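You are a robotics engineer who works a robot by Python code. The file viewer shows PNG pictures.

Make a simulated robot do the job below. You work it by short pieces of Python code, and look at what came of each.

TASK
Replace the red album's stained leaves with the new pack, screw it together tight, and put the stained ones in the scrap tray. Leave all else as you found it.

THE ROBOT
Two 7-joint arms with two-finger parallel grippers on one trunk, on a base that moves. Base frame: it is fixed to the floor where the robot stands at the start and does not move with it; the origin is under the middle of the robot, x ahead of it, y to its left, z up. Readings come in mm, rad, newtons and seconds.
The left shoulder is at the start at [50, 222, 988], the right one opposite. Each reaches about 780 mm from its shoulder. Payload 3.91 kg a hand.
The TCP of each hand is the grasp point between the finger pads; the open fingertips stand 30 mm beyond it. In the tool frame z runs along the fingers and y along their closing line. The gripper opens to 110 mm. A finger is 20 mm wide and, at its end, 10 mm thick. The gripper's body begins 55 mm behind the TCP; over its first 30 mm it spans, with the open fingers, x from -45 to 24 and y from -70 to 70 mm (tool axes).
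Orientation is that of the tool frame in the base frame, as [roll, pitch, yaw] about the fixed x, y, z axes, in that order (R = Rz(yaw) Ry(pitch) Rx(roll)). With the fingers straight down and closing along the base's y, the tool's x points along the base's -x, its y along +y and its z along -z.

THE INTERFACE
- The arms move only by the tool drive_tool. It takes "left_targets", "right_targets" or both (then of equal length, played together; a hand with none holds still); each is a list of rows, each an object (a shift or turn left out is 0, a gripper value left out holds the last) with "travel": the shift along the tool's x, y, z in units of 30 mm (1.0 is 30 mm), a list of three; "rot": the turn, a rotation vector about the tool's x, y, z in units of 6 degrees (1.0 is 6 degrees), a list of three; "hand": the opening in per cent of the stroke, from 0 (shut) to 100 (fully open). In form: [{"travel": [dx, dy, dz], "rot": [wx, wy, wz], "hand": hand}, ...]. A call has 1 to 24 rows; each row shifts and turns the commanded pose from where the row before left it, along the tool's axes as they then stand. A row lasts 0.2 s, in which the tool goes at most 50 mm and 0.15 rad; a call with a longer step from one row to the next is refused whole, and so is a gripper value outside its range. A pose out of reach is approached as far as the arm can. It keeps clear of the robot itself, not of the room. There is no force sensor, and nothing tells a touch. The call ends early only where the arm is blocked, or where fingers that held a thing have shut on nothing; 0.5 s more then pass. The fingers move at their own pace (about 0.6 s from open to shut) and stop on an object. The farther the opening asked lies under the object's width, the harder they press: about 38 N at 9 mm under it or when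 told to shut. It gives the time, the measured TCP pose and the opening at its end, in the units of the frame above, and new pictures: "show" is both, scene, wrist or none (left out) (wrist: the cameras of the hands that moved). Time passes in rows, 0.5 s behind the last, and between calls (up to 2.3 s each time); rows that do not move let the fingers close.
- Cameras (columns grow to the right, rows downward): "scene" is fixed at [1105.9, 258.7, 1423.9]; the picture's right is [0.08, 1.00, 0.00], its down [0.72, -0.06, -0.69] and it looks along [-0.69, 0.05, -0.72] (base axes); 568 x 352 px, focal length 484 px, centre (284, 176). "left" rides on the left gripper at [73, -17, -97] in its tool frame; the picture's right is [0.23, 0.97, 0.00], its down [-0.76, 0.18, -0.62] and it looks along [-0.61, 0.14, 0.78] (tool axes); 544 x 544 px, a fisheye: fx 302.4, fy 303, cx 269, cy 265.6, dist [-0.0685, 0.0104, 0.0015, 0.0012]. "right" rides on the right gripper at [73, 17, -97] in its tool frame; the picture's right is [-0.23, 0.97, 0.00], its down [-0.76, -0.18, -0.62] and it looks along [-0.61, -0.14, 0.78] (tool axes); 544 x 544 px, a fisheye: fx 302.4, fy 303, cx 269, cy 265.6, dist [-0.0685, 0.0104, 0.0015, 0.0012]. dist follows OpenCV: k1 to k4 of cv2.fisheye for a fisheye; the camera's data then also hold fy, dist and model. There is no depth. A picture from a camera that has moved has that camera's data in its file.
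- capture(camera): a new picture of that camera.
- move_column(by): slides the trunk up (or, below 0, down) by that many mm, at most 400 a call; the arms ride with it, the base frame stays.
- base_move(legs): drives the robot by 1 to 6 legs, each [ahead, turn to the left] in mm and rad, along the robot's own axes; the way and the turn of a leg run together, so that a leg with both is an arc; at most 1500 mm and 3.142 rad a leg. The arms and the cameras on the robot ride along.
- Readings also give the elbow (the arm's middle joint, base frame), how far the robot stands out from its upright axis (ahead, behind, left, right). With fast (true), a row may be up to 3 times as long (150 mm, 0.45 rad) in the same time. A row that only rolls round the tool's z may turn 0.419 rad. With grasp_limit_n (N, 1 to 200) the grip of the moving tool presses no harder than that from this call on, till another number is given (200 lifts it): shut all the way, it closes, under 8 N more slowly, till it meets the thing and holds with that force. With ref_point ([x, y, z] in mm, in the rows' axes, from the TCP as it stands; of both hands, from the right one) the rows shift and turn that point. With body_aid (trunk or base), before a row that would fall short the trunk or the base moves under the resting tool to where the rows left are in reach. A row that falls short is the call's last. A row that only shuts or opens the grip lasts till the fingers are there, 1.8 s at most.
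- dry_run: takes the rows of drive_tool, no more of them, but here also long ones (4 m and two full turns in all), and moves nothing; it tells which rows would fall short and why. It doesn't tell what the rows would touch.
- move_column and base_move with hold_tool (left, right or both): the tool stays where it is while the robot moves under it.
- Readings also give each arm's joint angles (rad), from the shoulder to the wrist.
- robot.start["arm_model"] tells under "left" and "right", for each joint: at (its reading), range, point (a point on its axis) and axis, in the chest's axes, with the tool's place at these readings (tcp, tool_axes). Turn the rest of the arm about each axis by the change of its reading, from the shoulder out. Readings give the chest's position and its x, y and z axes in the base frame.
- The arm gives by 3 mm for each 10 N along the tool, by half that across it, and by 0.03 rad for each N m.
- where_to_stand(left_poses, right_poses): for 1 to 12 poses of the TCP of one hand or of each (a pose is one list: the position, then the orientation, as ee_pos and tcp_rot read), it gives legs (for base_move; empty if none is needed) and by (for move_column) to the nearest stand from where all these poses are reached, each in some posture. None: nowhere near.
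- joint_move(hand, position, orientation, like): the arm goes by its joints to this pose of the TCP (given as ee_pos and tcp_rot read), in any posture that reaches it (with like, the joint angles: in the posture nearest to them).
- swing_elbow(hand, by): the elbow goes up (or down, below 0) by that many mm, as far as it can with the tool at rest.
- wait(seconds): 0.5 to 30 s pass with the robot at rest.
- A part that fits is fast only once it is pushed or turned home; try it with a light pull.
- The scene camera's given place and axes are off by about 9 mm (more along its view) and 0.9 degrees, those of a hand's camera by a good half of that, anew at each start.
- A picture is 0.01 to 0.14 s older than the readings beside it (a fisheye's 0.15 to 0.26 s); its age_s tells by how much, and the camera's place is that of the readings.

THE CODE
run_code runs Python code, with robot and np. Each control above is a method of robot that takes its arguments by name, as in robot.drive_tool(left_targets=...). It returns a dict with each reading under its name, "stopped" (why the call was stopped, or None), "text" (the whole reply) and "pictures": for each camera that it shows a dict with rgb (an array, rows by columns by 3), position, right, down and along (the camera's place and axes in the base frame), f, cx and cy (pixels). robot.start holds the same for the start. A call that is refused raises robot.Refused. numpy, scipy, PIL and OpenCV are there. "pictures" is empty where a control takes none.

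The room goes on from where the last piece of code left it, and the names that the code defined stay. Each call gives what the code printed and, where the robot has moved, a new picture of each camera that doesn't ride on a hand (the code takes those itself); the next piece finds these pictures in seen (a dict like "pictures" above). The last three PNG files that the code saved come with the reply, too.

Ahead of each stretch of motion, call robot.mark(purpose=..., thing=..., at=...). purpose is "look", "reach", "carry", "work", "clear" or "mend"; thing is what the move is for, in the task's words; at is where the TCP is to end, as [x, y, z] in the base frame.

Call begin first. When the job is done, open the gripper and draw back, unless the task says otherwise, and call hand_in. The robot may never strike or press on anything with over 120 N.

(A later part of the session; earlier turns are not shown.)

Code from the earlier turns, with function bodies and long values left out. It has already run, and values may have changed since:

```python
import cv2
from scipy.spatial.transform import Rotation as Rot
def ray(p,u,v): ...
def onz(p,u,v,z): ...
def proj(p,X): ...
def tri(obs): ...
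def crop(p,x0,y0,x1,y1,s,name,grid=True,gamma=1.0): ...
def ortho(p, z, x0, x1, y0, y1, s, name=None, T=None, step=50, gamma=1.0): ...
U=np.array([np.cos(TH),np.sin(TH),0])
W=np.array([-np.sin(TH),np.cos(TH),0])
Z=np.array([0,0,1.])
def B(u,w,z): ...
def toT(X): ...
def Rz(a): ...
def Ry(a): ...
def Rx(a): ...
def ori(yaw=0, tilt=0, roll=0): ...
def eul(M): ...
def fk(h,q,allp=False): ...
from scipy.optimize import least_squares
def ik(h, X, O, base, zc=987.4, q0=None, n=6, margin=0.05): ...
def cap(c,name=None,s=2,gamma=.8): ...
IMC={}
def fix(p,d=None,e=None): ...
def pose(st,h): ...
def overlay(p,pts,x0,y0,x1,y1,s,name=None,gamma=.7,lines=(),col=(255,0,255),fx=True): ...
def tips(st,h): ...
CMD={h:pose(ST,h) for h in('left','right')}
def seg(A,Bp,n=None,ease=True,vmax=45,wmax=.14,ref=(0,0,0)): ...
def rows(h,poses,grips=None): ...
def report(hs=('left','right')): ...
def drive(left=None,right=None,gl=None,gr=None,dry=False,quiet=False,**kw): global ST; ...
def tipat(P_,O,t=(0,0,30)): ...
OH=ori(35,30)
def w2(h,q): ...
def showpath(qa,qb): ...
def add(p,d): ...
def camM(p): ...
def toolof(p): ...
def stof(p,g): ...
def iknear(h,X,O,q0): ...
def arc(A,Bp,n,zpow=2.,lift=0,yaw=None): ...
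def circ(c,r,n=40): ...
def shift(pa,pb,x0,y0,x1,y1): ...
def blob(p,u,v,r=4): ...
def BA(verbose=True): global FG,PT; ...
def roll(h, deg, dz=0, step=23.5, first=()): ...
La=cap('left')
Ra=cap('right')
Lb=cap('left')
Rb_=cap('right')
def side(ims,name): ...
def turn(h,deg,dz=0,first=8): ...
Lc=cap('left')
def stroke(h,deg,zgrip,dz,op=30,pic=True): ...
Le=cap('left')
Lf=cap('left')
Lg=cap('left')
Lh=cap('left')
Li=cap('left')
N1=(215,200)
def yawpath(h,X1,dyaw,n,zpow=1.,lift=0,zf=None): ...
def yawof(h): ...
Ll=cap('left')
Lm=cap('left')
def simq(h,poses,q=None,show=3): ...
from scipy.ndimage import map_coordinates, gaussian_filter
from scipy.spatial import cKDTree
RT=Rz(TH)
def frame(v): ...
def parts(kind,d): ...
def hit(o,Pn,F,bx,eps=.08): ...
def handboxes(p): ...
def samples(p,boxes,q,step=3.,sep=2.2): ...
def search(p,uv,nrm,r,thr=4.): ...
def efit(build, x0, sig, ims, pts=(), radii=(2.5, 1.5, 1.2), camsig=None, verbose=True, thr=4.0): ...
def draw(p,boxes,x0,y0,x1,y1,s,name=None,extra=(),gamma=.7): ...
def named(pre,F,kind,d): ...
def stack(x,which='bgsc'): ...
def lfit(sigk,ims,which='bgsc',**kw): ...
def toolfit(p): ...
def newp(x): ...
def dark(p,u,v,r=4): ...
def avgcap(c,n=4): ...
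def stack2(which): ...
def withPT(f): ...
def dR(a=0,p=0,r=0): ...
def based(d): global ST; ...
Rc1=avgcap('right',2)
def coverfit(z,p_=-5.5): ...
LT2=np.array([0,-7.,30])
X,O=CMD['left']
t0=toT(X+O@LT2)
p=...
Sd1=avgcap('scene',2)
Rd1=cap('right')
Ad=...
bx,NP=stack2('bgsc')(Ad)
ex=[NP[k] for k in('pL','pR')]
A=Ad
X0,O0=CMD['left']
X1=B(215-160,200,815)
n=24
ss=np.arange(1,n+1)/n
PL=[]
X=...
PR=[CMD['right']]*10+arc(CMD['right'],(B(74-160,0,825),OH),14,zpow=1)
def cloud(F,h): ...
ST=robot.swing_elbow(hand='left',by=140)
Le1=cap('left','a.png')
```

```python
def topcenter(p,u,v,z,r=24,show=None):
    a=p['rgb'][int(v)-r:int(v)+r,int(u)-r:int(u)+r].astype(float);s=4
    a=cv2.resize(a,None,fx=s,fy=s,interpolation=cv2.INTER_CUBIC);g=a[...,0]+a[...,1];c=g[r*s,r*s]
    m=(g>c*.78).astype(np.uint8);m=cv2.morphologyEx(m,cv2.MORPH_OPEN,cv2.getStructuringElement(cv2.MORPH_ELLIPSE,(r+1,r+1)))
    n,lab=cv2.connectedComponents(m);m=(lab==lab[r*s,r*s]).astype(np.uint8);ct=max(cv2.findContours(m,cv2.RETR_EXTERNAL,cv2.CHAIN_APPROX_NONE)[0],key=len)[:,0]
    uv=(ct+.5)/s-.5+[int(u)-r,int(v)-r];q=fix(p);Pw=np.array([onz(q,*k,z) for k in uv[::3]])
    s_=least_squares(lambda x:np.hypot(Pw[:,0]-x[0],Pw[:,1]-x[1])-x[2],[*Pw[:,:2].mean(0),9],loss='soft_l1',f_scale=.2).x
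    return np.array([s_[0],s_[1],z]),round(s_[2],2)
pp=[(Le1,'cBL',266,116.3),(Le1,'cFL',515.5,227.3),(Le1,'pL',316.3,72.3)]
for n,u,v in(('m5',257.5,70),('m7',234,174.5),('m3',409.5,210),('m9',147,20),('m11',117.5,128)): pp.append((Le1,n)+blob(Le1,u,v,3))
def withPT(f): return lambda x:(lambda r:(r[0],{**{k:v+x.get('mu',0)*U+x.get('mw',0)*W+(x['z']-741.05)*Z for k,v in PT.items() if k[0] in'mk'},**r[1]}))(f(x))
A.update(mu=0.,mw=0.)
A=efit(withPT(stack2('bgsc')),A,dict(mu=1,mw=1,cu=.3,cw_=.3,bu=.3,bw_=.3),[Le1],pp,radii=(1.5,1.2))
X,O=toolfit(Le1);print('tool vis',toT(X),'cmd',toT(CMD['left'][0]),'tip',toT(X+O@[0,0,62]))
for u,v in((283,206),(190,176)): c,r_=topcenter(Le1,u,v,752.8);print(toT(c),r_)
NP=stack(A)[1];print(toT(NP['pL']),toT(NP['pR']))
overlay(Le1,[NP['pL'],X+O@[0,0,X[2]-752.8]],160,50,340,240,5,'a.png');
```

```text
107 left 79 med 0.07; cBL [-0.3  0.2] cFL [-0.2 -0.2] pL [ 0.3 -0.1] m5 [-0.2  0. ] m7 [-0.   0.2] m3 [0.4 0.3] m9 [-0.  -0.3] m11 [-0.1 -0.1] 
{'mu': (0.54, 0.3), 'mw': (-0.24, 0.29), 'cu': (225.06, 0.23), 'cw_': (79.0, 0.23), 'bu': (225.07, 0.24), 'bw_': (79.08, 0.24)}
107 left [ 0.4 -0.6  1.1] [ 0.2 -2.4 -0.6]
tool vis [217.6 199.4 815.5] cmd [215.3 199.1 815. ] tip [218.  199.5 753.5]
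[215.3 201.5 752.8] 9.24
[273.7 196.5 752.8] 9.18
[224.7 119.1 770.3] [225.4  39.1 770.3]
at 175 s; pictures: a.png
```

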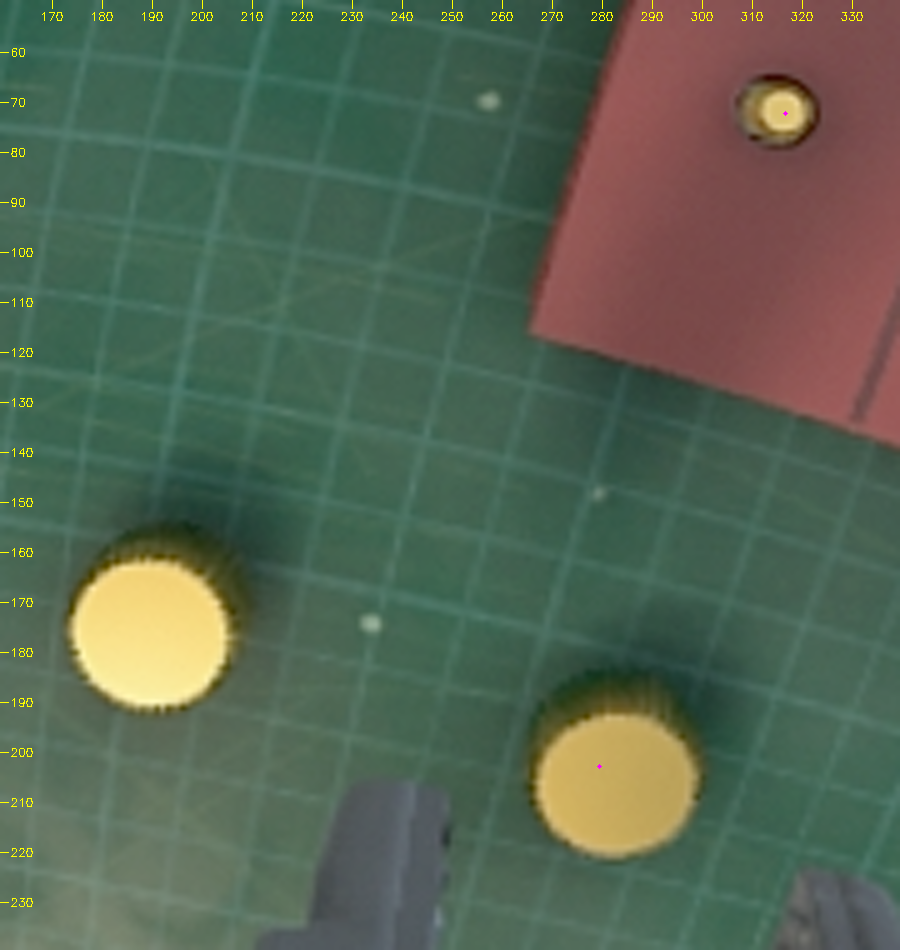

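```python
X1=B(213,200.7,774)
p=[(B(214,200,803),ori(98)),(B(213,200.7,787),ori(104)),(B(213,200.7,778),ori(107)),(X1,ori(107)),(X1,ori(107)),(X1,ori(107))]
PH=tipat(B(80,50,762.5),OH,(9.5,0,30))
pr=arc(CMD['right'],(PH[0]+10*Z,OH),4,zpow=2)+[(PH[0]+4*Z,OH),PH]
drive(p+[p[-1]],pr,gl=[34,32,30,30,30,30,0])
Lf0=cap('left')
robot.mark(purpose='carry',thing="red album's left screw",at=list(B(222.6,118.8,802)))
drive([(B(*v),ori(107)) for v in((213,200.7,786),(213.5,196,808),(216,175,822),(220,143,825),(222.3,123,825),(222.6,118.8,825),(222.6,118.8,825))])
Lf1=cap('left');Rf1=cap('right')
side([overlay(p,[],220,170,340,280,5) for p in(Li,Lf1)],'a.png');overlay(Lf1,[],0,0,544,330,2,'b.png');
```

```text
left T [213.1 200.9 775. ] err [0.1 0.2 1. ] rerr(mrad) [ 5. -3. -2.] grip 20.9 q [1.201, 0.696, -1.094, 1.497, 1.262, -1.773, 2.569]
right T [ 75.9  45.  797.1] err [ 1.4 -1.1  3.9] rerr(mrad) [ 7. -6. -5.] grip 40.4 q [1.609, 0.195, -1.707, 2.032, -2.115, 1.279, -1.806]
left T [223.  119.8 826.3] err [0.4 1.  1.3] rerr(mrad) [ 5. -2. -2.] grip 20.9 q [1.368, 0.492, -1.171, 1.412, 1.335, -1.838, 2.721]
at 179 s; pictures: scene, a.png, b.png
```

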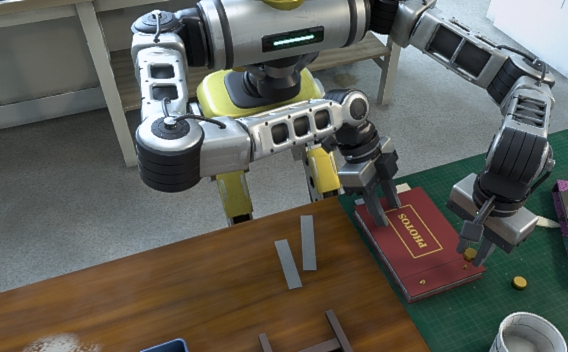

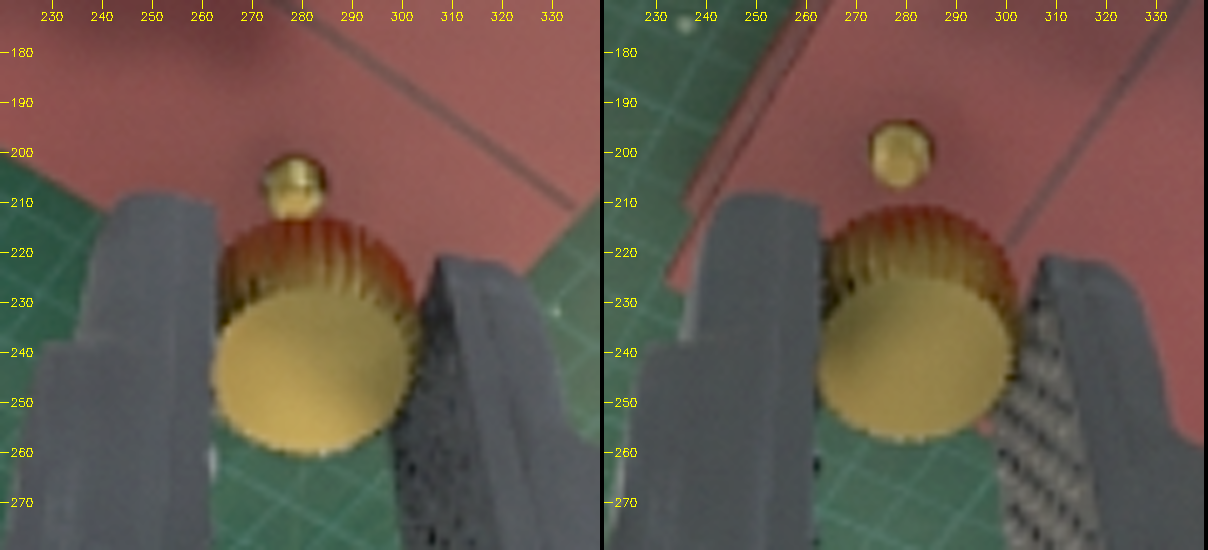

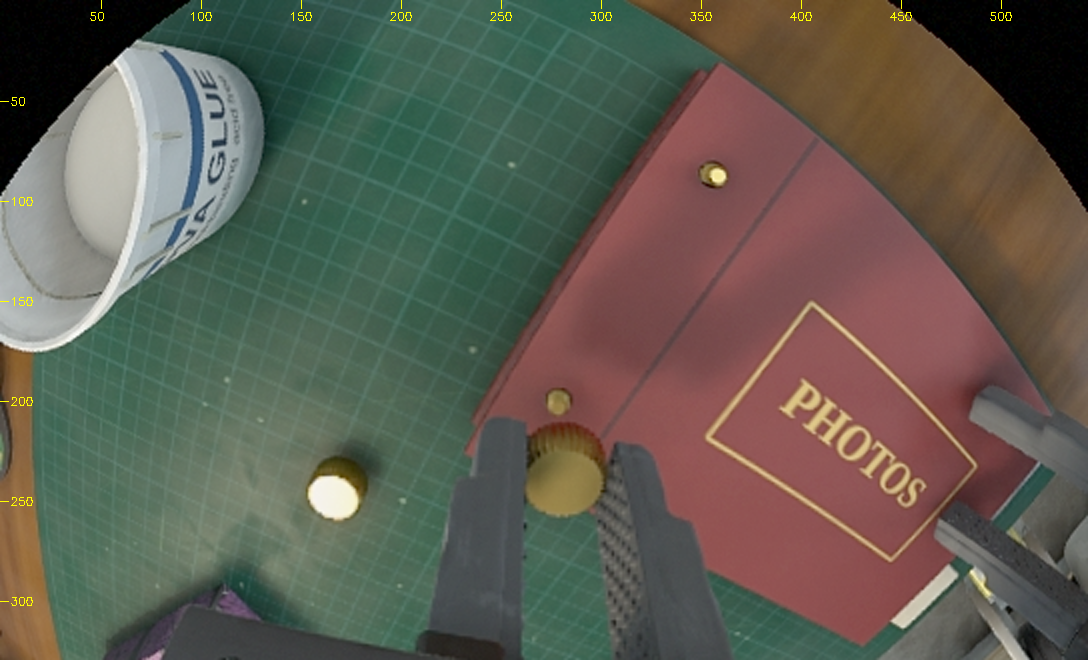

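```python
def locate(p,extra=(),sg=dict(cu=.4,cw_=.4,ca=.2,bu=.3,bw_=.3),names=('m5','m6','m7','m8','m9','m11','m3'),verbose=False):
    pp=list(extra);q=fix(p);NPm=withPT(stack2('bgsc'))(A);bxs=NPm[0]+handboxes(p)
    for n in names:
        uv=proj(q,NPm[1][n])[0]
        if not(10<uv[0]<534 and 10<uv[1]<320) or any(hit(q['position'],NPm[1][n][None]+.3*Z,F,b_+[[-4],[4]])[0] for F,b_ in bxs): continue
        u0,v0=int(uv[0]),int(uv[1]);a=gaussian_filter(p['rgb'][v0-6:v0+7,u0-6:u0+7,0].astype(float),.8);j=np.unravel_index(a.argmax(),a.shape)
        if a.max()-np.median(a)>12: pp.append((p,n)+blob(p,u0-6+j[1],v0-6+j[0],3))
    return efit(withPT(stack2('bgsc')),A,sg,[p],pp,radii=(1.5,1.2),verbose=verbose)
x0_=locate(Lf0,verbose=True);X0,O0=toolfit(Lf0);print('grip tool',toT(X0))
cn=onz(fix(Lf0),281.7,241.2,752.8);NT=O0.T@(cn-X0);print('nut top in tool',NT.round(2),toT(cn))
x1_=locate(Lf1,[(Lf1,'pL',278.5,203),(Lf1,'pR',358,87)],verbose=True);X,O=toolfit(Lf1);NP=stack(x1_)[1]
nb=X+O@(NT+[0,0,10.8]);print('tool',toT(X),'nut bottom',toT(nb),'post',toT(onz(fix(Lf1),278.5,203,770.3)),toT(NP['pL']),(RT.T@Rot.from_matrix(O@CMD['left'][1].T).as_rotvec()*1e3).round(1))
overlay(Lf0,[],220,170,340,280,5,'a.png');
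```

```text
109 left 73 med 0.15; m5 [0. 0.] m7 [0.  0.2] m11 [-0.2 -0.2] m3 [0.3 0.2] 
{'cu': (224.83, 0.29), 'cw_': (79.01, 0.16), 'ca': (0.42, 0.1), 'bu': (225.07, 0.3), 'bw_': (79.08, 0.3)}
109 left [-0.1 -0.4  1.5] [ 0.7 -0.3  1.1]
grip tool [214.6 200.7 774.9]
nut top in tool [-6.400e-01 -1.000e-02  2.214e+01] [214.5 201.4 752.8]
110 left 109 med 0.17; pL [0.6 0.1] pR [-0.2  0.4] m5 [-0.1  0.2] m6 [-0.1 -0.4] m7 [-0.1  0.2] m9 [-0.3 -0.5] m11 [-0.3  0.1] 
{'cu': (225.13, 0.31), 'cw_': (78.85, 0.23), 'ca': (0.3, 0.11), 'bu': (225.43, 0.21), 'bw_': (78.99, 0.21)}
110 left [-0.8  1.3 -0.7] [ 3.2 -2.3  0.4]
tool [222.8 121.3 825.7] nut bottom [222.8 122.2 792.8] post [225.4 119.1 770.3] [225.1 119.  770.3] [ 7.9 -2.9 -5.5]
at 179 s; pictures: a.png
```

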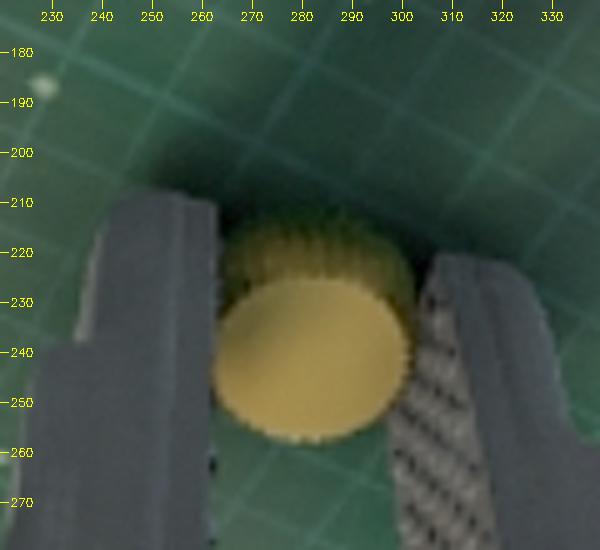

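```python
c=np.array([224.6,116.6])
drive([(B(*c,z),ori(107)) for z in(818,810,806,805.5)])
def nutpos(k):
    Lx=cap('left');Rx=cap('right');x=locate(Lx,verbose=False);X,O=toolfit(Lx);nb=X+O@(NT+[0,0,10.8]);NP=stack(A)[1]
    d=toT(nb)-toT(NP[k]);print('tool',toT(X),'nut-post',d,(RT.T@Rot.from_matrix(O@CMD['left'][1].T).as_rotvec()*1e3).round(1));return Lx,Rx,d
A.update(bu=225.5,bw_=79.05)
Lf2,Rf2,d=nutpos('pL')
side([overlay(Lf2,[stack(A)[1]['pR']],200,60,400,280,3),overlay(Rf2,[],240,275,320,335,8)],'a.png')
```

```text
left T [224.7 116.8 806. ] err [0.1 0.2 0.5] rerr(mrad) [ 5. -2. -2.] grip 20.9 q [1.335, 0.489, -1.182, 1.405, 1.309, -1.803, 2.714]
tool [225.4 116.2 807.2] nut-post [ 0.1 -2.   4. ] [ 5.3 -1.8 -5.1]
at 180 s; pictures: scene, a.png
```

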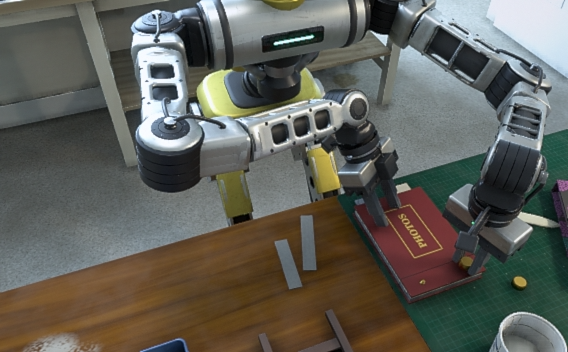

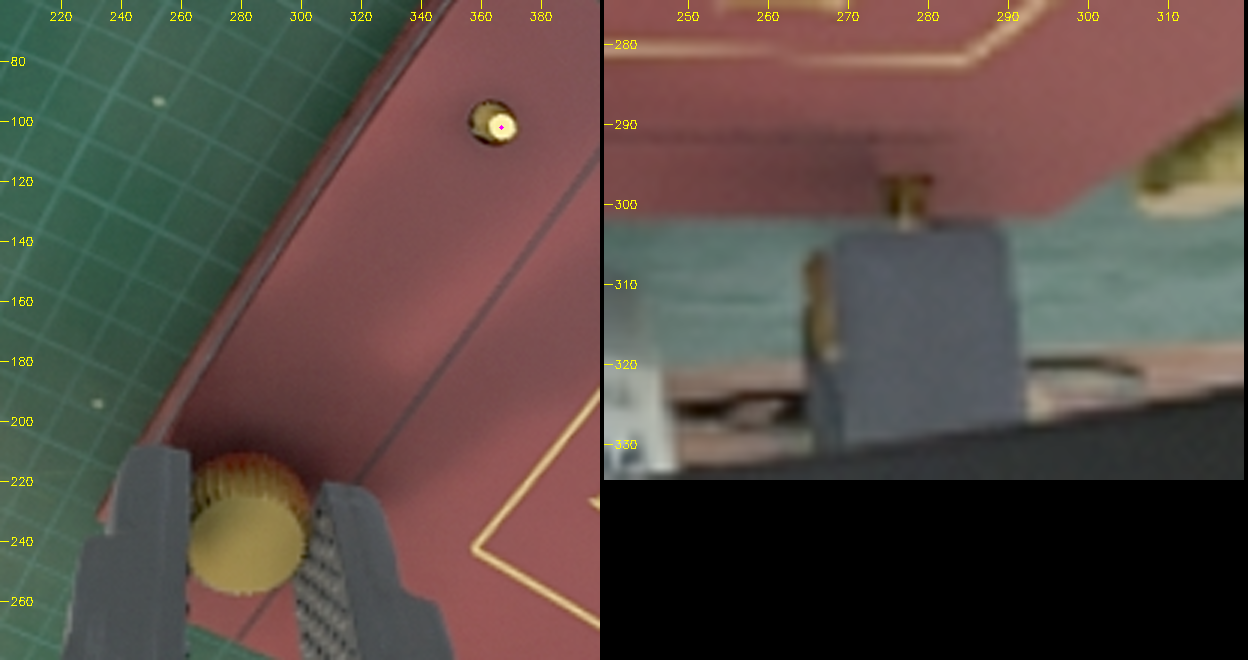

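```python
c=np.array([224.5,117.9])
drive([(B(*c,z),ori(107)) for z in(804,803)],quiet=True)
Lf3,Rf3,d=nutpos('pL')
c=c-np.clip(d[:2]*.6,-1,1)
drive([(B(*c,z),ori(107)) for z in(802,800.5,799,798.3)])
Lf4,Rf4,d=nutpos('pL')
side([overlay(Lf4,[stack(A)[1]['pR']],200,60,400,280,3),overlay(Rf3,[],255,275,305,335,7),overlay(Rf4,[],255,275,305,335,7)],'a.png')
```

```text
tool [225.6 118.4 803.8] nut-post [0.4 0.2 0.6] [ 6.3 -2.  -5.5]
left T [223.6 118.7 802.3] err [-0.7  0.9  4. ] rerr(mrad) [ 3. -4. -2.] grip 20.9 q [1.326, 0.492, -1.182, 1.407, 1.304, -1.796, 2.71]
tool [225.3 118.4 802.4] nut-post [ 0.2  0.2 -0.8] [ 5.1 -3.5 -4.9]
at 182 s; pictures: scene, a.png
```

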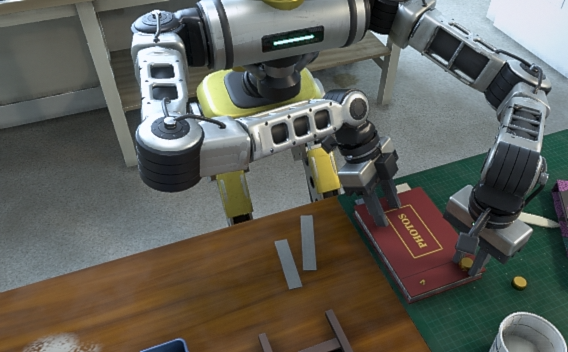

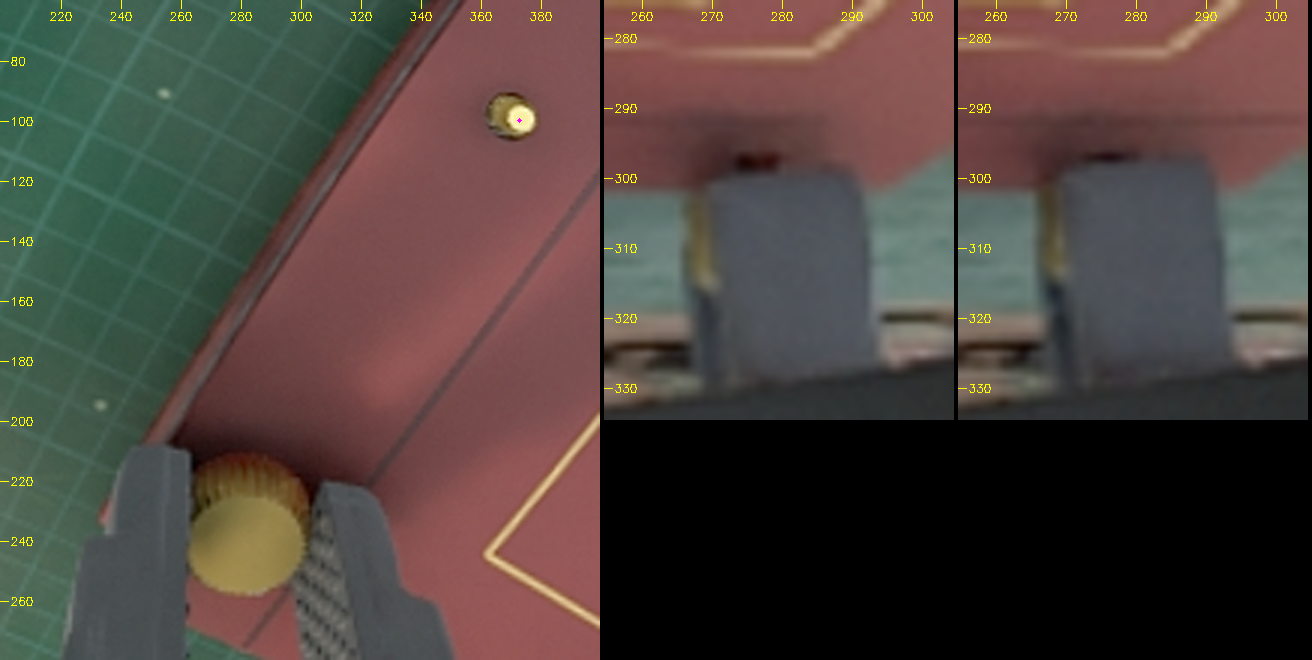

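```python
robot.mark(purpose='work',thing="red album's left screw",at=list(CMD['left'][0]))
X,O=CMD['left']
ang=np.r_[6,16,30,np.linspace(48,312,13)]
drive([(X+[0,0,.7],O@Rz(np.radians(t))) for t in ang])
Lf5,Rf5,d=nutpos('pL')
X,O=CMD['left']
drive([(X+[0,0,2.5],O),(X+[0,0,4.3],O)])
Lf6,Rf6,d=nutpos('pL')
side([overlay(Lf5,[stack(A)[1]['pR']],220,160,460,280,2)]+[overlay(p,[],255,275,305,335,5) for p in (Ra,Rf5,Rf6)],'a.png')
```

```text
left T [225.1 118.  801.9] err [0.8 0.2 2.9] rerr(mrad) [ 0. -6.  3.] grip 20.8 q [1.473, 0.531, -1.417, 1.408, 1.468, -1.656, -2.705]
tool [225.3 118.2 801.8] nut-post [-0.3 -0.3 -1.4] [ 6.9 -2.6 29.1]
left T [225.1 118.  802. ] err [ 0.8  0.2 -1.3] rerr(mrad) [-0. -4. -6.] grip 20.8 q [1.473, 0.532, -1.417, 1.41, 1.468, -1.656, -2.707]
tool [225.3 118.4 802. ] nut-post [-0.2 -0.3 -1.2] [-0.4 -3.8 -7. ]
at 186 s; pictures: scene, a.png
```

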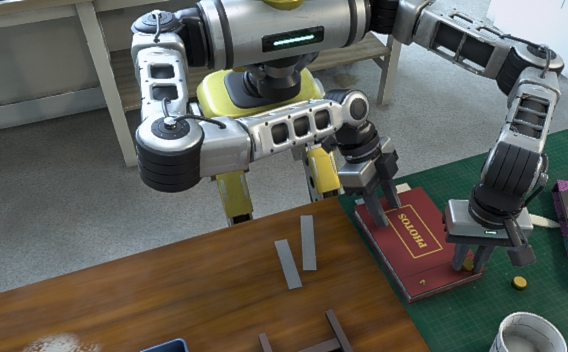

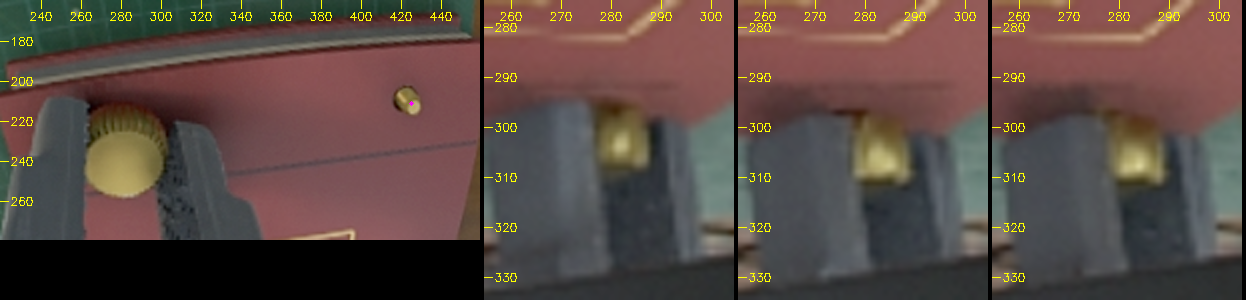

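```python
ims=[]
for zg in(799.5,798.8,798.2):
    stroke('left',-312,zg,-.7)
    Rq_=cap('right');ims.append(overlay(Rq_,[],255,275,305,335,5))
    X,O=pose(ST,'left')
    if Rot.from_matrix(O@CMD['left'][1].T).as_rotvec()[2]>.012: break
side([overlay(Ra,[],255,275,305,335,5)]+ims,'a.png');report(['right'])
```

```text
left T [223.1 118.1 800. ] err [-1.2  0.3  1.2] rerr(mrad) [-1. -4. -2.] grip 21.0 q [1.47, 0.532, -1.417, 1.412, 1.464, -1.655, -2.705]
left T [224.8 117.4 798.3] err [ 0.5 -0.4  0.2] rerr(mrad) [ 0. -3. -4.] grip 20.6 q [1.473, 0.531, -1.431, 1.407, 1.471, -1.642, -2.71]
left T [223.4 117.4 797.7] err [-0.8 -0.3  0.2] rerr(mrad) [-0. -4. -2.] grip 21.1 q [1.468, 0.531, -1.421, 1.408, 1.466, -1.651, -2.705]
right T [ 76.   45.3 797.1] err [ 1.6 -0.8  3.9] rerr(mrad) [ 7. -5. -4.] grip 40.4 q [1.611, 0.195, -1.705, 2.032, -2.114, 1.279, -1.806]
at 209 s; pictures: scene, a.png
```

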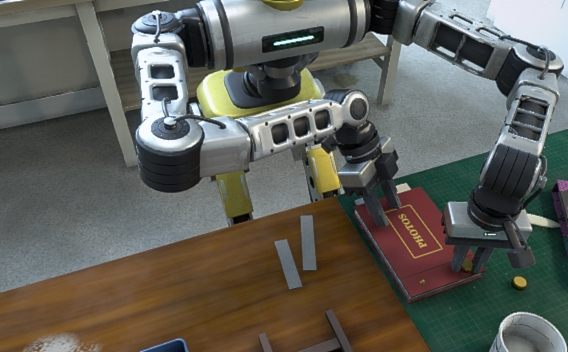

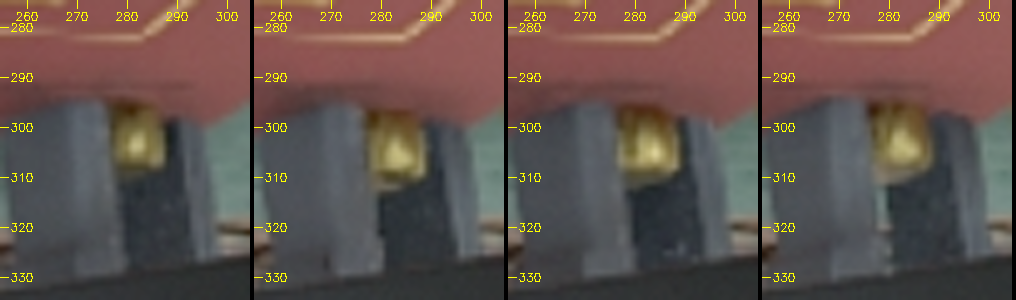

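```python
def yerr(h='left'):
    X,O=pose(ST,h);return Rot.from_matrix(O@CMD[h][1].T).as_rotvec()[2]*1e3
def regrip(deg,zgrip):
    X,O=CMD['left'];back=turn('left',deg,zgrip-X[2]);drive([(X,O)]+back+[back[-1],back[-1]],gl=[30]*(2+len(back))+[0])
regrip(312,797.6)
tot=0;KN=[cap('left')];e0=yerr()
while tot<=250:
    X,O=CMD['left'];drive([(X,O@Rz(np.radians(t))) for t in(14,32,50,60)]);tot+=60;KN.append(cap('left'))
    if yerr()>5: break
print(tot);report(['right'])
side([overlay(p,[],255,200,310,262,4) for p in KN],'a.png');overlay(KN[-1],[stack(A)[1]['pR']],0,0,544,330,2,'b.png');
```

```text
left T [223.6 117.  798. ] err [-0.7 -0.8  0.4] rerr(mrad) [-0. -2.  3.] grip 21.2 q [1.328, 0.496, -1.201, 1.405, 1.312, -1.78, 2.721]
left T [223.1 117.2 797.9] err [-1.2 -0.5  0.3] rerr(mrad) [ 1. -5. -3.] grip 21.2 q [1.367, 0.51, -1.265, 1.412, 1.356, -1.74, 1.677]
left T [223.1 117.8 797.7] err [-1.1  0.1  0.1] rerr(mrad) [-1. -2. -7.] grip 21.2 q [1.396, 0.518, -1.312, 1.408, 1.393, -1.712, 0.63]
left T [223.7 117.9 797.6] err [-0.6  0.1  0. ] rerr(mrad) [ 0. -1. -2.] grip 21.2 q [1.428, 0.524, -1.361, 1.407, 1.424, -1.684, -0.41]
left T [223.5 117.4 797. ] err [-0.7 -0.4 -0.6] rerr(mrad) [-0. -0. -0.] grip 21.2 q [1.454, 0.527, -1.401, 1.405, 1.452, -1.66, -1.452]
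left T [223.2 117.  797. ] err [-1.1 -0.8 -0.6] rerr(mrad) [ 3. -4.  1.] grip 20.6 q [1.475, 0.531, -1.431, 1.407, 1.47, -1.646, -2.494]
300
right T [ 76.1  45.5 797.1] err [ 1.6 -0.6  3.9] rerr(mrad) [ 7. -6. -3.] grip 40.4 q [1.611, 0.195, -1.707, 2.032, -2.114, 1.279, -1.808]
at 219 s; pictures: scene, a.png, b.png
```

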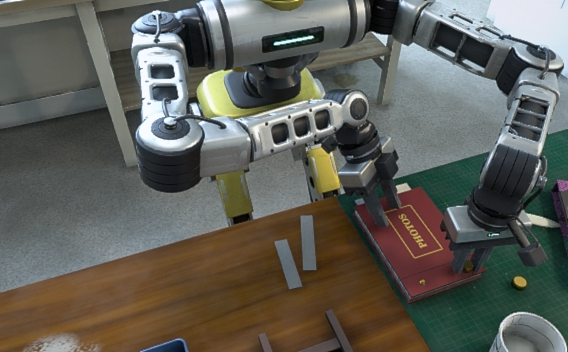

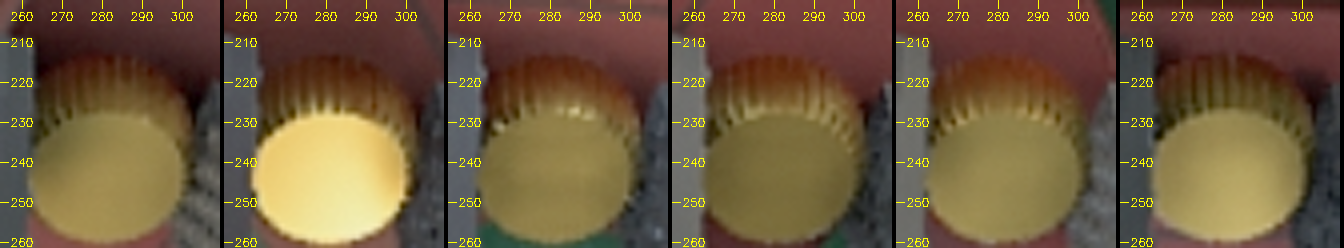

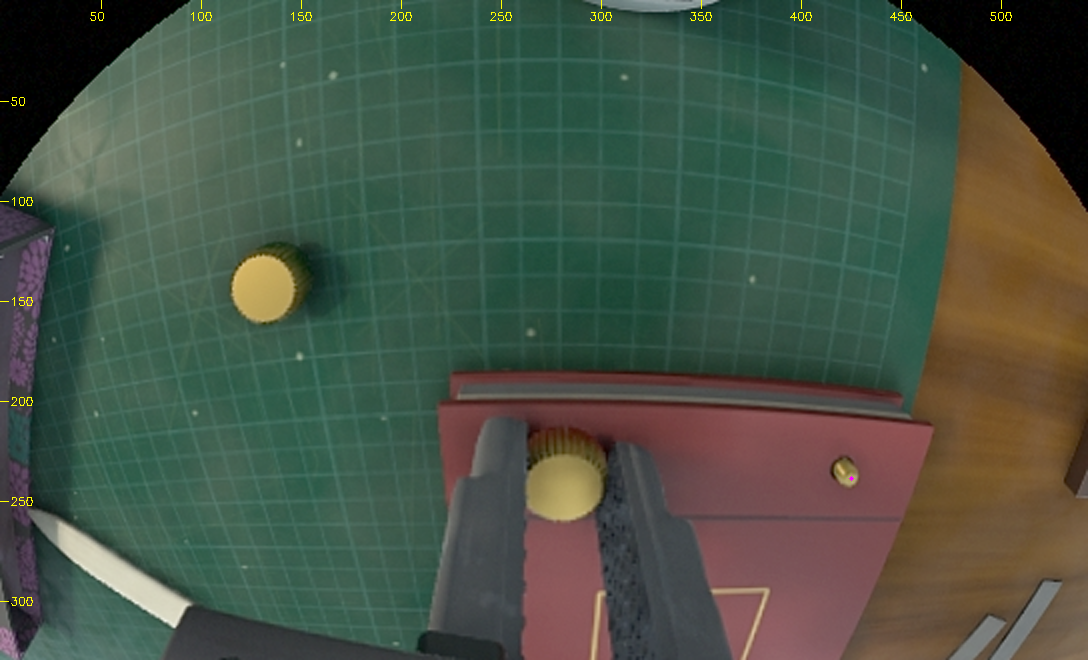

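```python
def knurl(p,uv=(281.7,243.3),ret=False):
    q=fix(p,e=np.zeros(6));X,O=toolof(p);o,d=ray(q,*uv);ol=O.T@(o-X);dl=O.T@d;c=ol+dl*(21.5-ol[2])/dl[2]
    a=np.radians(np.arange(-50,50,.5));g=p['rgb'].astype(float)[...,:2].sum(2);pr=0
    for dz in np.arange(1.2,5.5,.5):
        Pl=c+np.c_[10.7*np.cos(a),10.7*np.sin(a),np.full(len(a),dz)];w_=proj(q,Pl@O.T+X);pr=pr+map_coordinates(g,[w_[:,1],w_[:,0]],order=3)
    pr=pr/gaussian_filter(pr,12)-1;pr*=np.hanning(len(a))
    sp={n:(pr*np.exp(-1j*n*a)).sum() for n in range(28,56,2)};nb=max(sp,key=lambda n:abs(sp[n]))
    return nb,round(abs(sp[NK]),1),round(-np.degrees(np.angle(sp[NK]))/NK,2)
NK=40
for p in KN+[La,Lb,Lc]: print(knurl(p))
pk=cap('left');print('now',knurl(pk))
```

```text
(36, np.float64(2.0), np.float64(1.23))
(30, np.float64(2.2), np.float64(0.59))
(38, np.float64(1.2), np.float64(-0.1))
(32, np.float64(2.2), np.float64(-0.74))
(38, np.float64(1.4), np.float64(-0.76))
(34, np.float64(2.5), np.float64(-1.37))
(34, np.float64(3.5), np.float64(-0.14))
(28, np.float64(0.9), np.float64(-0.32))
(36, np.float64(2.7), np.float64(-0.29))
now (34, np.float64(2.4), np.float64(-1.4))
at 219 s; pictures: none, as the robot has not moved
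```

```python
NK=36
print(knurl(pk));K2=[pk]
for i in range(3):
    X,O=CMD['left'];drive([(X,O@Rz(np.radians(3.3)))]*2);K2.append(avgcap('left',2));print(knurl(K2[-1]))
side([overlay(p,[],255,205,310,245,6) for p in K2],'a.png')
```

```text
(34, np.float64(5.3), np.float64(-0.27))
left T [223.2 117.  797. ] err [-1.1 -0.8 -0.6] rerr(mrad) [ 1. -6. 10.] grip 20.6 q [1.473, 0.531, -1.429, 1.408, 1.47, -1.646, -2.543]
(34, np.float64(5.1), np.float64(-0.32))
left T [224.4 118.  797.8] err [0.2 0.2 0.2] rerr(mrad) [-1. -5.  6.] grip 20.6 q [1.473, 0.532, -1.429, 1.412, 1.47, -1.644, -2.602]
(34, np.float64(5.0), np.float64(-0.23))
left T [224.3 117.7 797.8] err [ 0.1 -0.1  0.2] rerr(mrad) [-1. -6. 10.] grip 20.6 q [1.473, 0.532, -1.429, 1.412, 1.468, -1.644, -2.658]
(32, np.float64(4.6), np.float64(-0.55))
at 221 s; pictures: scene, a.png
```

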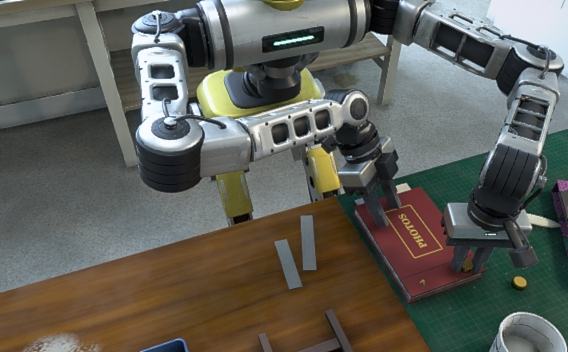

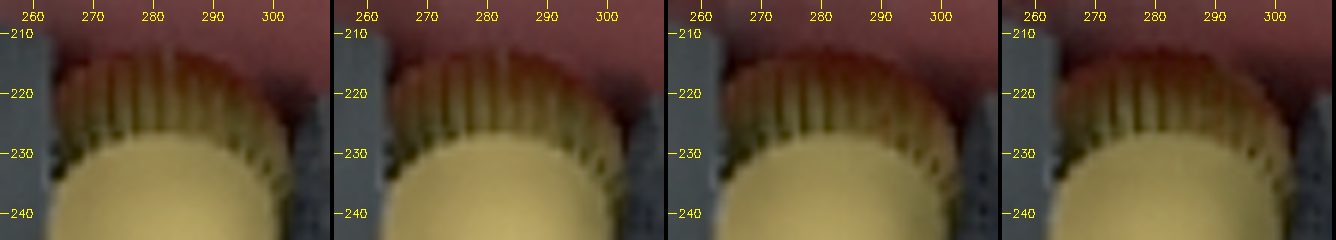

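```python
regrip(300,797.4)
def tighten(step=15,nmax=8):
    K=[avgcap('left',2)];ph=[knurl(K[0])[2]];print('phase',knurl(K[0]))
    for i in range(nmax):
        X,O=CMD['left'];drive([(X,O@Rz(np.radians(step*f))) for f in(.5,1,1)],quiet=True);K.append(avgcap('left',2));k=knurl(K[-1]);ph.append(k[2])
        dp=(ph[-1]-ph[-2]+5)%10-5;print((i+1)*step,'yerr',round(yerr(),1),'q7',ST['left_joint angles'][6],'grip',ST['left_grip_width'],k,round(dp,1))
        if abs(dp)>2 or yerr()>22: break
    side([overlay(p,[],255,205,310,245,4) for p in K[-6:]],'a.png');return K
K3=tighten();report()
```

```text
left T [224.4 117.7 798.7] err [ 0.2 -0.1  1.3] rerr(mrad) [ 2. -0. -0.] grip 20.8 q [1.332, 0.496, -1.203, 1.408, 1.312, -1.78, 2.546]
phase (36, np.float64(1.5), np.float64(-1.84))
15 yerr 2.7 q7 2.293 grip 20.8 (38, np.float64(2.5), np.float64(-4.03)) -2.2
left T [224.3 118.2 798.5] err [0.  0.5 1.1] rerr(mrad) [ 2. -7.  3.] grip 20.8 q [1.354, 0.506, -1.239, 1.412, 1.339, -1.758, 2.293]
right T [ 75.8  46.9 798.1] err [1.3 0.8 4.9] rerr(mrad) [ 6. -6. -1.] grip 40.4 q [1.611, 0.195, -1.707, 2.032, -2.112, 1.279, -1.808]
at 226 s; pictures: scene, a.png
```

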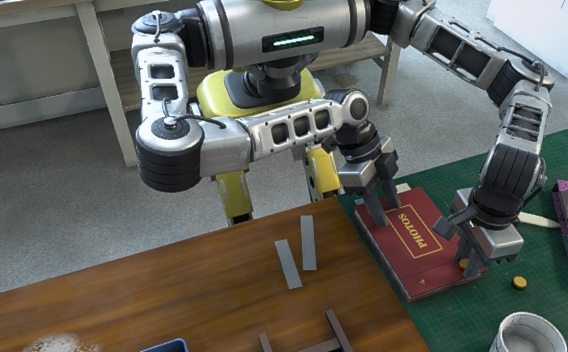

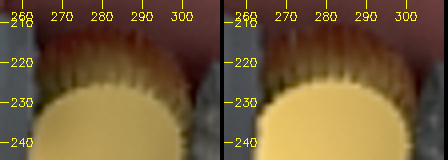

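```python
def tighten(step=15,nmax=8,lim=2):
    K=[avgcap('left',2)];ph=[knurl(K[0])[2]];print('phase',knurl(K[0]));cnt=0
    for i in range(nmax):
        X,O=CMD['left'];drive([(X,O@Rz(np.radians(step*f))) for f in(.5,1,1)],quiet=True);K.append(avgcap('left',2));k=knurl(K[-1]);ph.append(k[2])
        dp=(ph[-1]-ph[-2]+5)%10-5;print((i+1)*step,'yerr',round(yerr(),1),'q7',ST['left_joint angles'][6],'grip',ST['left_grip_width'],k,round(dp,1))
        cnt+=abs(dp)>3
        if cnt>=lim or yerr()>22: break
    side([overlay(p,[],255,205,310,245,4) for p in K[-6:]],'a.png');return K
K3=tighten(nmax=5);report();Sg=cap('scene');print(shift(Sd1,Sg,400,270,435,302))
```

```text
phase (38, np.float64(2.6), np.float64(-4.0))
15 yerr 4.5 q7 2.035 grip 20.8 (40, np.float64(1.6), np.float64(4.21)) -1.8
30 yerr 6.3 q7 1.775 grip 20.9 (32, np.float64(0.7), np.float64(1.05)) -3.2
45 yerr 7.1 q7 1.52 grip 21.0 (30, np.float64(0.4), np.float64(-0.35)) -1.4
60 yerr -1.1 q7 1.25 grip 20.9 (36, np.float64(5.4), np.float64(-0.08)) 0.3
75 yerr 4.7 q7 0.991 grip 20.7 (36, np.float64(6.3), np.float64(0.15)) 0.2
left T [223.3 117.9 797.8] err [-1.   0.1  0.4] rerr(mrad) [ 1. -4.  5.] grip 20.7 q [1.388, 0.515, -1.295, 1.408, 1.379, -1.724, 0.991]
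right T [ 75.7  47.  798.1] err [1.2 0.8 4.9] rerr(mrad) [ 6. -6. -3.] grip 40.3 q [1.609, 0.195, -1.707, 2.032, -2.114, 1.279, -1.806]
(array([0.04, 0.27]), 0.801)
at 230 s; pictures: scene, a.png
```

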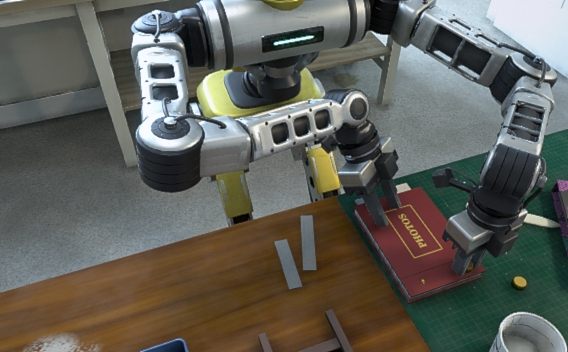

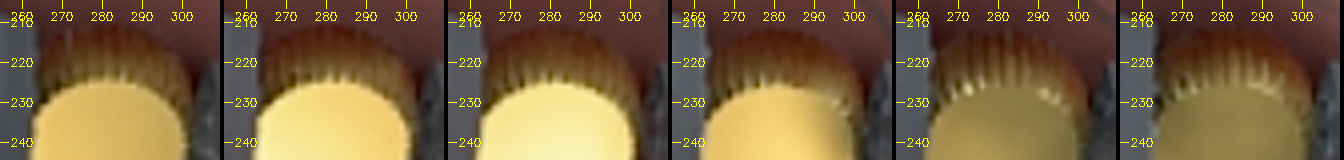

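```python
Rg2=avgcap('right',4)
side([overlay(p,[],255,275,305,325,12,gamma=.8) for p in(Rb_,Rg2)],'a.png')
print('cover',shift(Rb_,Rg2,245,225,300,287))
for p,u in((Rb_,277),(Rg2,278)):
    print(p['rgb'][291:315,u-2:u+3].astype(float).mean(1)[:,0].round().astype(int).tolist());print(p['rgb'][291:315,u-2:u+3].astype(float).mean(1)[:,2].round().astype(int).tolist())
NK=36
for n_,p in dict(La=La,Lb=Lb,Lc=Lc,Le=Le,Lf=Lf,Lg=Lg,Lh=Lh,Li=Li,Ll=Ll,Lm=Lm,Lf1=Lf1).items(): print(n_,knurl(p))
for p in KN: print(knurl(p))
```

```text
cover (array([ 2.54, -0.05]), 0.946)
[91, 84, 87, 74, 59, 45, 48, 53, 63, 78, 83, 87, 97, 112, 108, 112, 128, 151, 150, 143, 121, 84, 79, 81]
[46, 43, 46, 35, 20, 5, 6, 9, 17, 30, 31, 31, 37, 49, 46, 53, 73, 100, 104, 107, 103, 86, 92, 98]
[83, 77, 81, 57, 45, 45, 54, 66, 76, 82, 85, 93, 98, 101, 93, 122, 147, 152, 151, 126, 98, 80, 81, 83]
[43, 41, 44, 19, 5, 4, 12, 22, 29, 33, 33, 38, 41, 43, 36, 69, 97, 105, 111, 101, 92, 88, 95, 98]
La (34, np.float64(5.1), np.float64(1.21))
Lb (28, np.float64(0.7), np.float64(-0.59))
Lc (36, np.float64(4.6), np.float64(0.93))
Le (32, np.float64(0.3), np.float64(1.57))
Lf (36, np.float64(1.0), np.float64(-2.83))
Lg (32, np.float64(1.7), np.float64(1.73))
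Lh (36, np.float64(2.0), np.float64(-0.22))
Li (32, np.float64(4.2), np.float64(0.52))
Ll (36, np.float64(3.6), np.float64(4.88))
Lm (36, np.float64(2.3), np.float64(0.88))
Lf1 (32, np.float64(0.7), np.float64(-0.25))
(36, np.float64(2.7), np.float64(2.57))
(30, np.float64(1.3), np.float64(2.62))
(38, np.float64(0.8), np.float64(0.86))
(32, np.float64(1.8), np.float64(-1.62))
(38, np.float64(1.7), np.float64(-1.26))
(34, np.float64(5.3), np.float64(-0.26))
at 230 s; pictures: a.png
```

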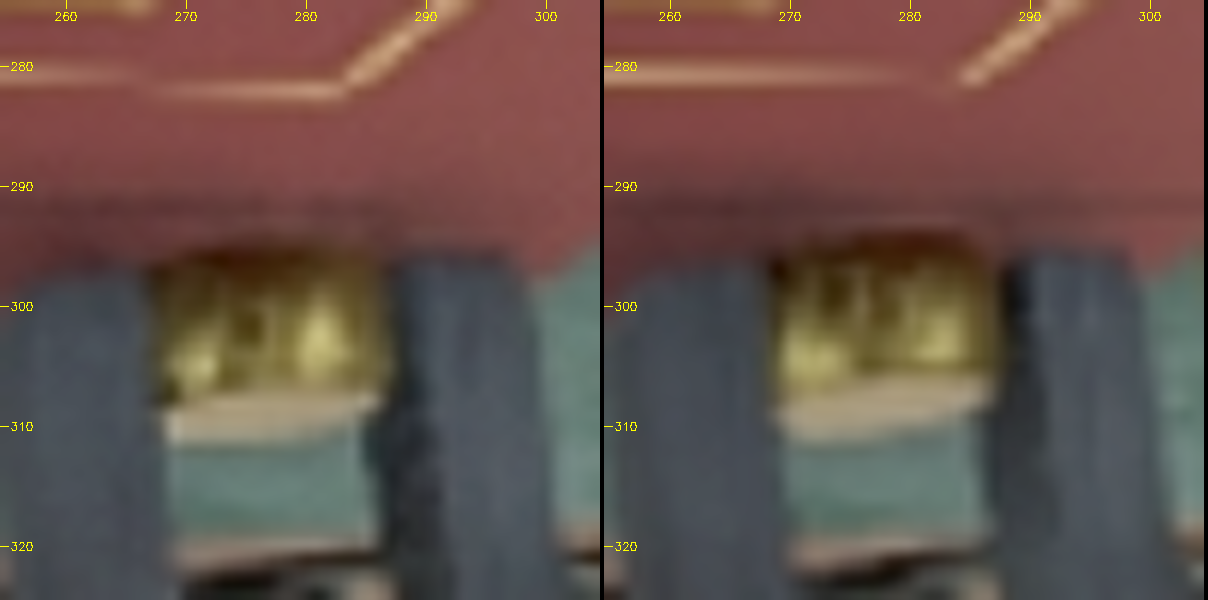

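```python
def visyaw(p):
    locate(p);X,O=toolfit(p);return round(Rot.from_matrix(O@CMD['left'][1].T).as_rotvec()[2]*1e3,1)
K4=[avgcap('left',3)];print(knurl(K4[0],(281.7,241.8)),visyaw(K4[0]))
for i in range(2):
    X,O=CMD['left'];drive([(X,O@Rz(np.radians(3.)))]*2);K4.append(avgcap('left',3));print(knurl(K4[-1],(281.7,241.8)),visyaw(K4[-1]))
side([overlay(p,[],255,205,310,262,8) for p in K4],'a.png')
```

```text
(34, np.float64(5.9), np.float64(-0.11)) 26.6
left T [223.1 117.8 797.8] err [-1.1  0.1  0.4] rerr(mrad) [ 3. -7.  8.] grip 20.4 q [1.389, 0.515, -1.297, 1.41, 1.379, -1.723, 0.946]
(36, np.float64(8.3), np.float64(-0.82)) 31.9
left T [223.1 117.8 797.8] err [-1.1  0.1  0.4] rerr(mrad) [ 2. -6.  8.] grip 20.4 q [1.389, 0.517, -1.297, 1.412, 1.379, -1.721, 0.892]
(34, np.float64(6.6), np.float64(-1.24)) 22.5
at 231 s; pictures: scene, a.png
```

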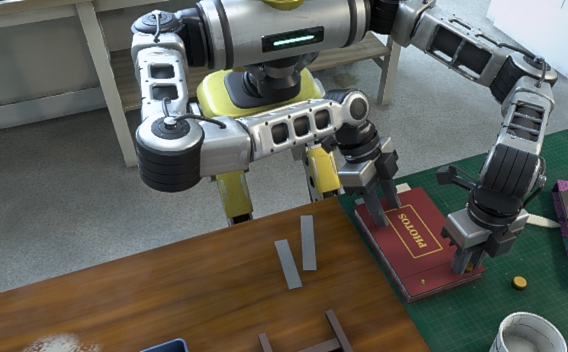

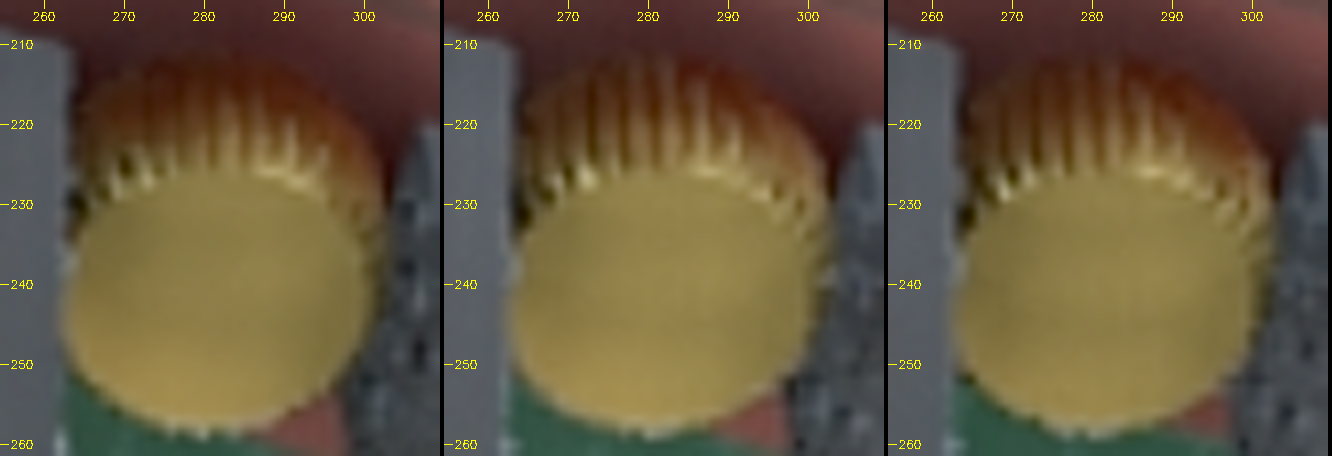

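```python
p=K4[-1];locate(p,verbose=True);bx,NP=withPT(stack2('bgsc'))(A)
draw(p,bx,0,0,544,330,2,'a.png',[NP[k] for k in NP if k[0] in'mp'])
Sg=avgcap('scene',3);draw(Sg,bx,340,170,495,310,7,'c.png',[NP['pR']])
Rg3=avgcap('right',2);side([overlay(q,[],120,60,460,330,2) for q in(Rf1,Rg3)],'b.png')
print('mat',shift(Rf1,Rg3,200,5,330,75),'tab',shift(Rf1,Rg3,230,75,360,150))
```

```text
153 left 112 med 0.12; m6 [-0.2  0.9] m7 [0.2 0.2] m8 [0.4 0.1] m3 [-0.4 -0.7] 
{'cu': (225.25, 0.23), 'cw_': (78.88, 0.2), 'ca': (-0.07, 0.11), 'bu': (225.5, 0.3), 'bw_': (79.05, 0.3)}
153 left [-0.9 -1.3 -0. ] [-1.4 -3.4 14.3]
mat (array([-0.52, -0.07]), 0.974) tab (array([ 0.25, -0.7 ]), 0.985)
at 231 s; pictures: a.png, c.png, b.png
```

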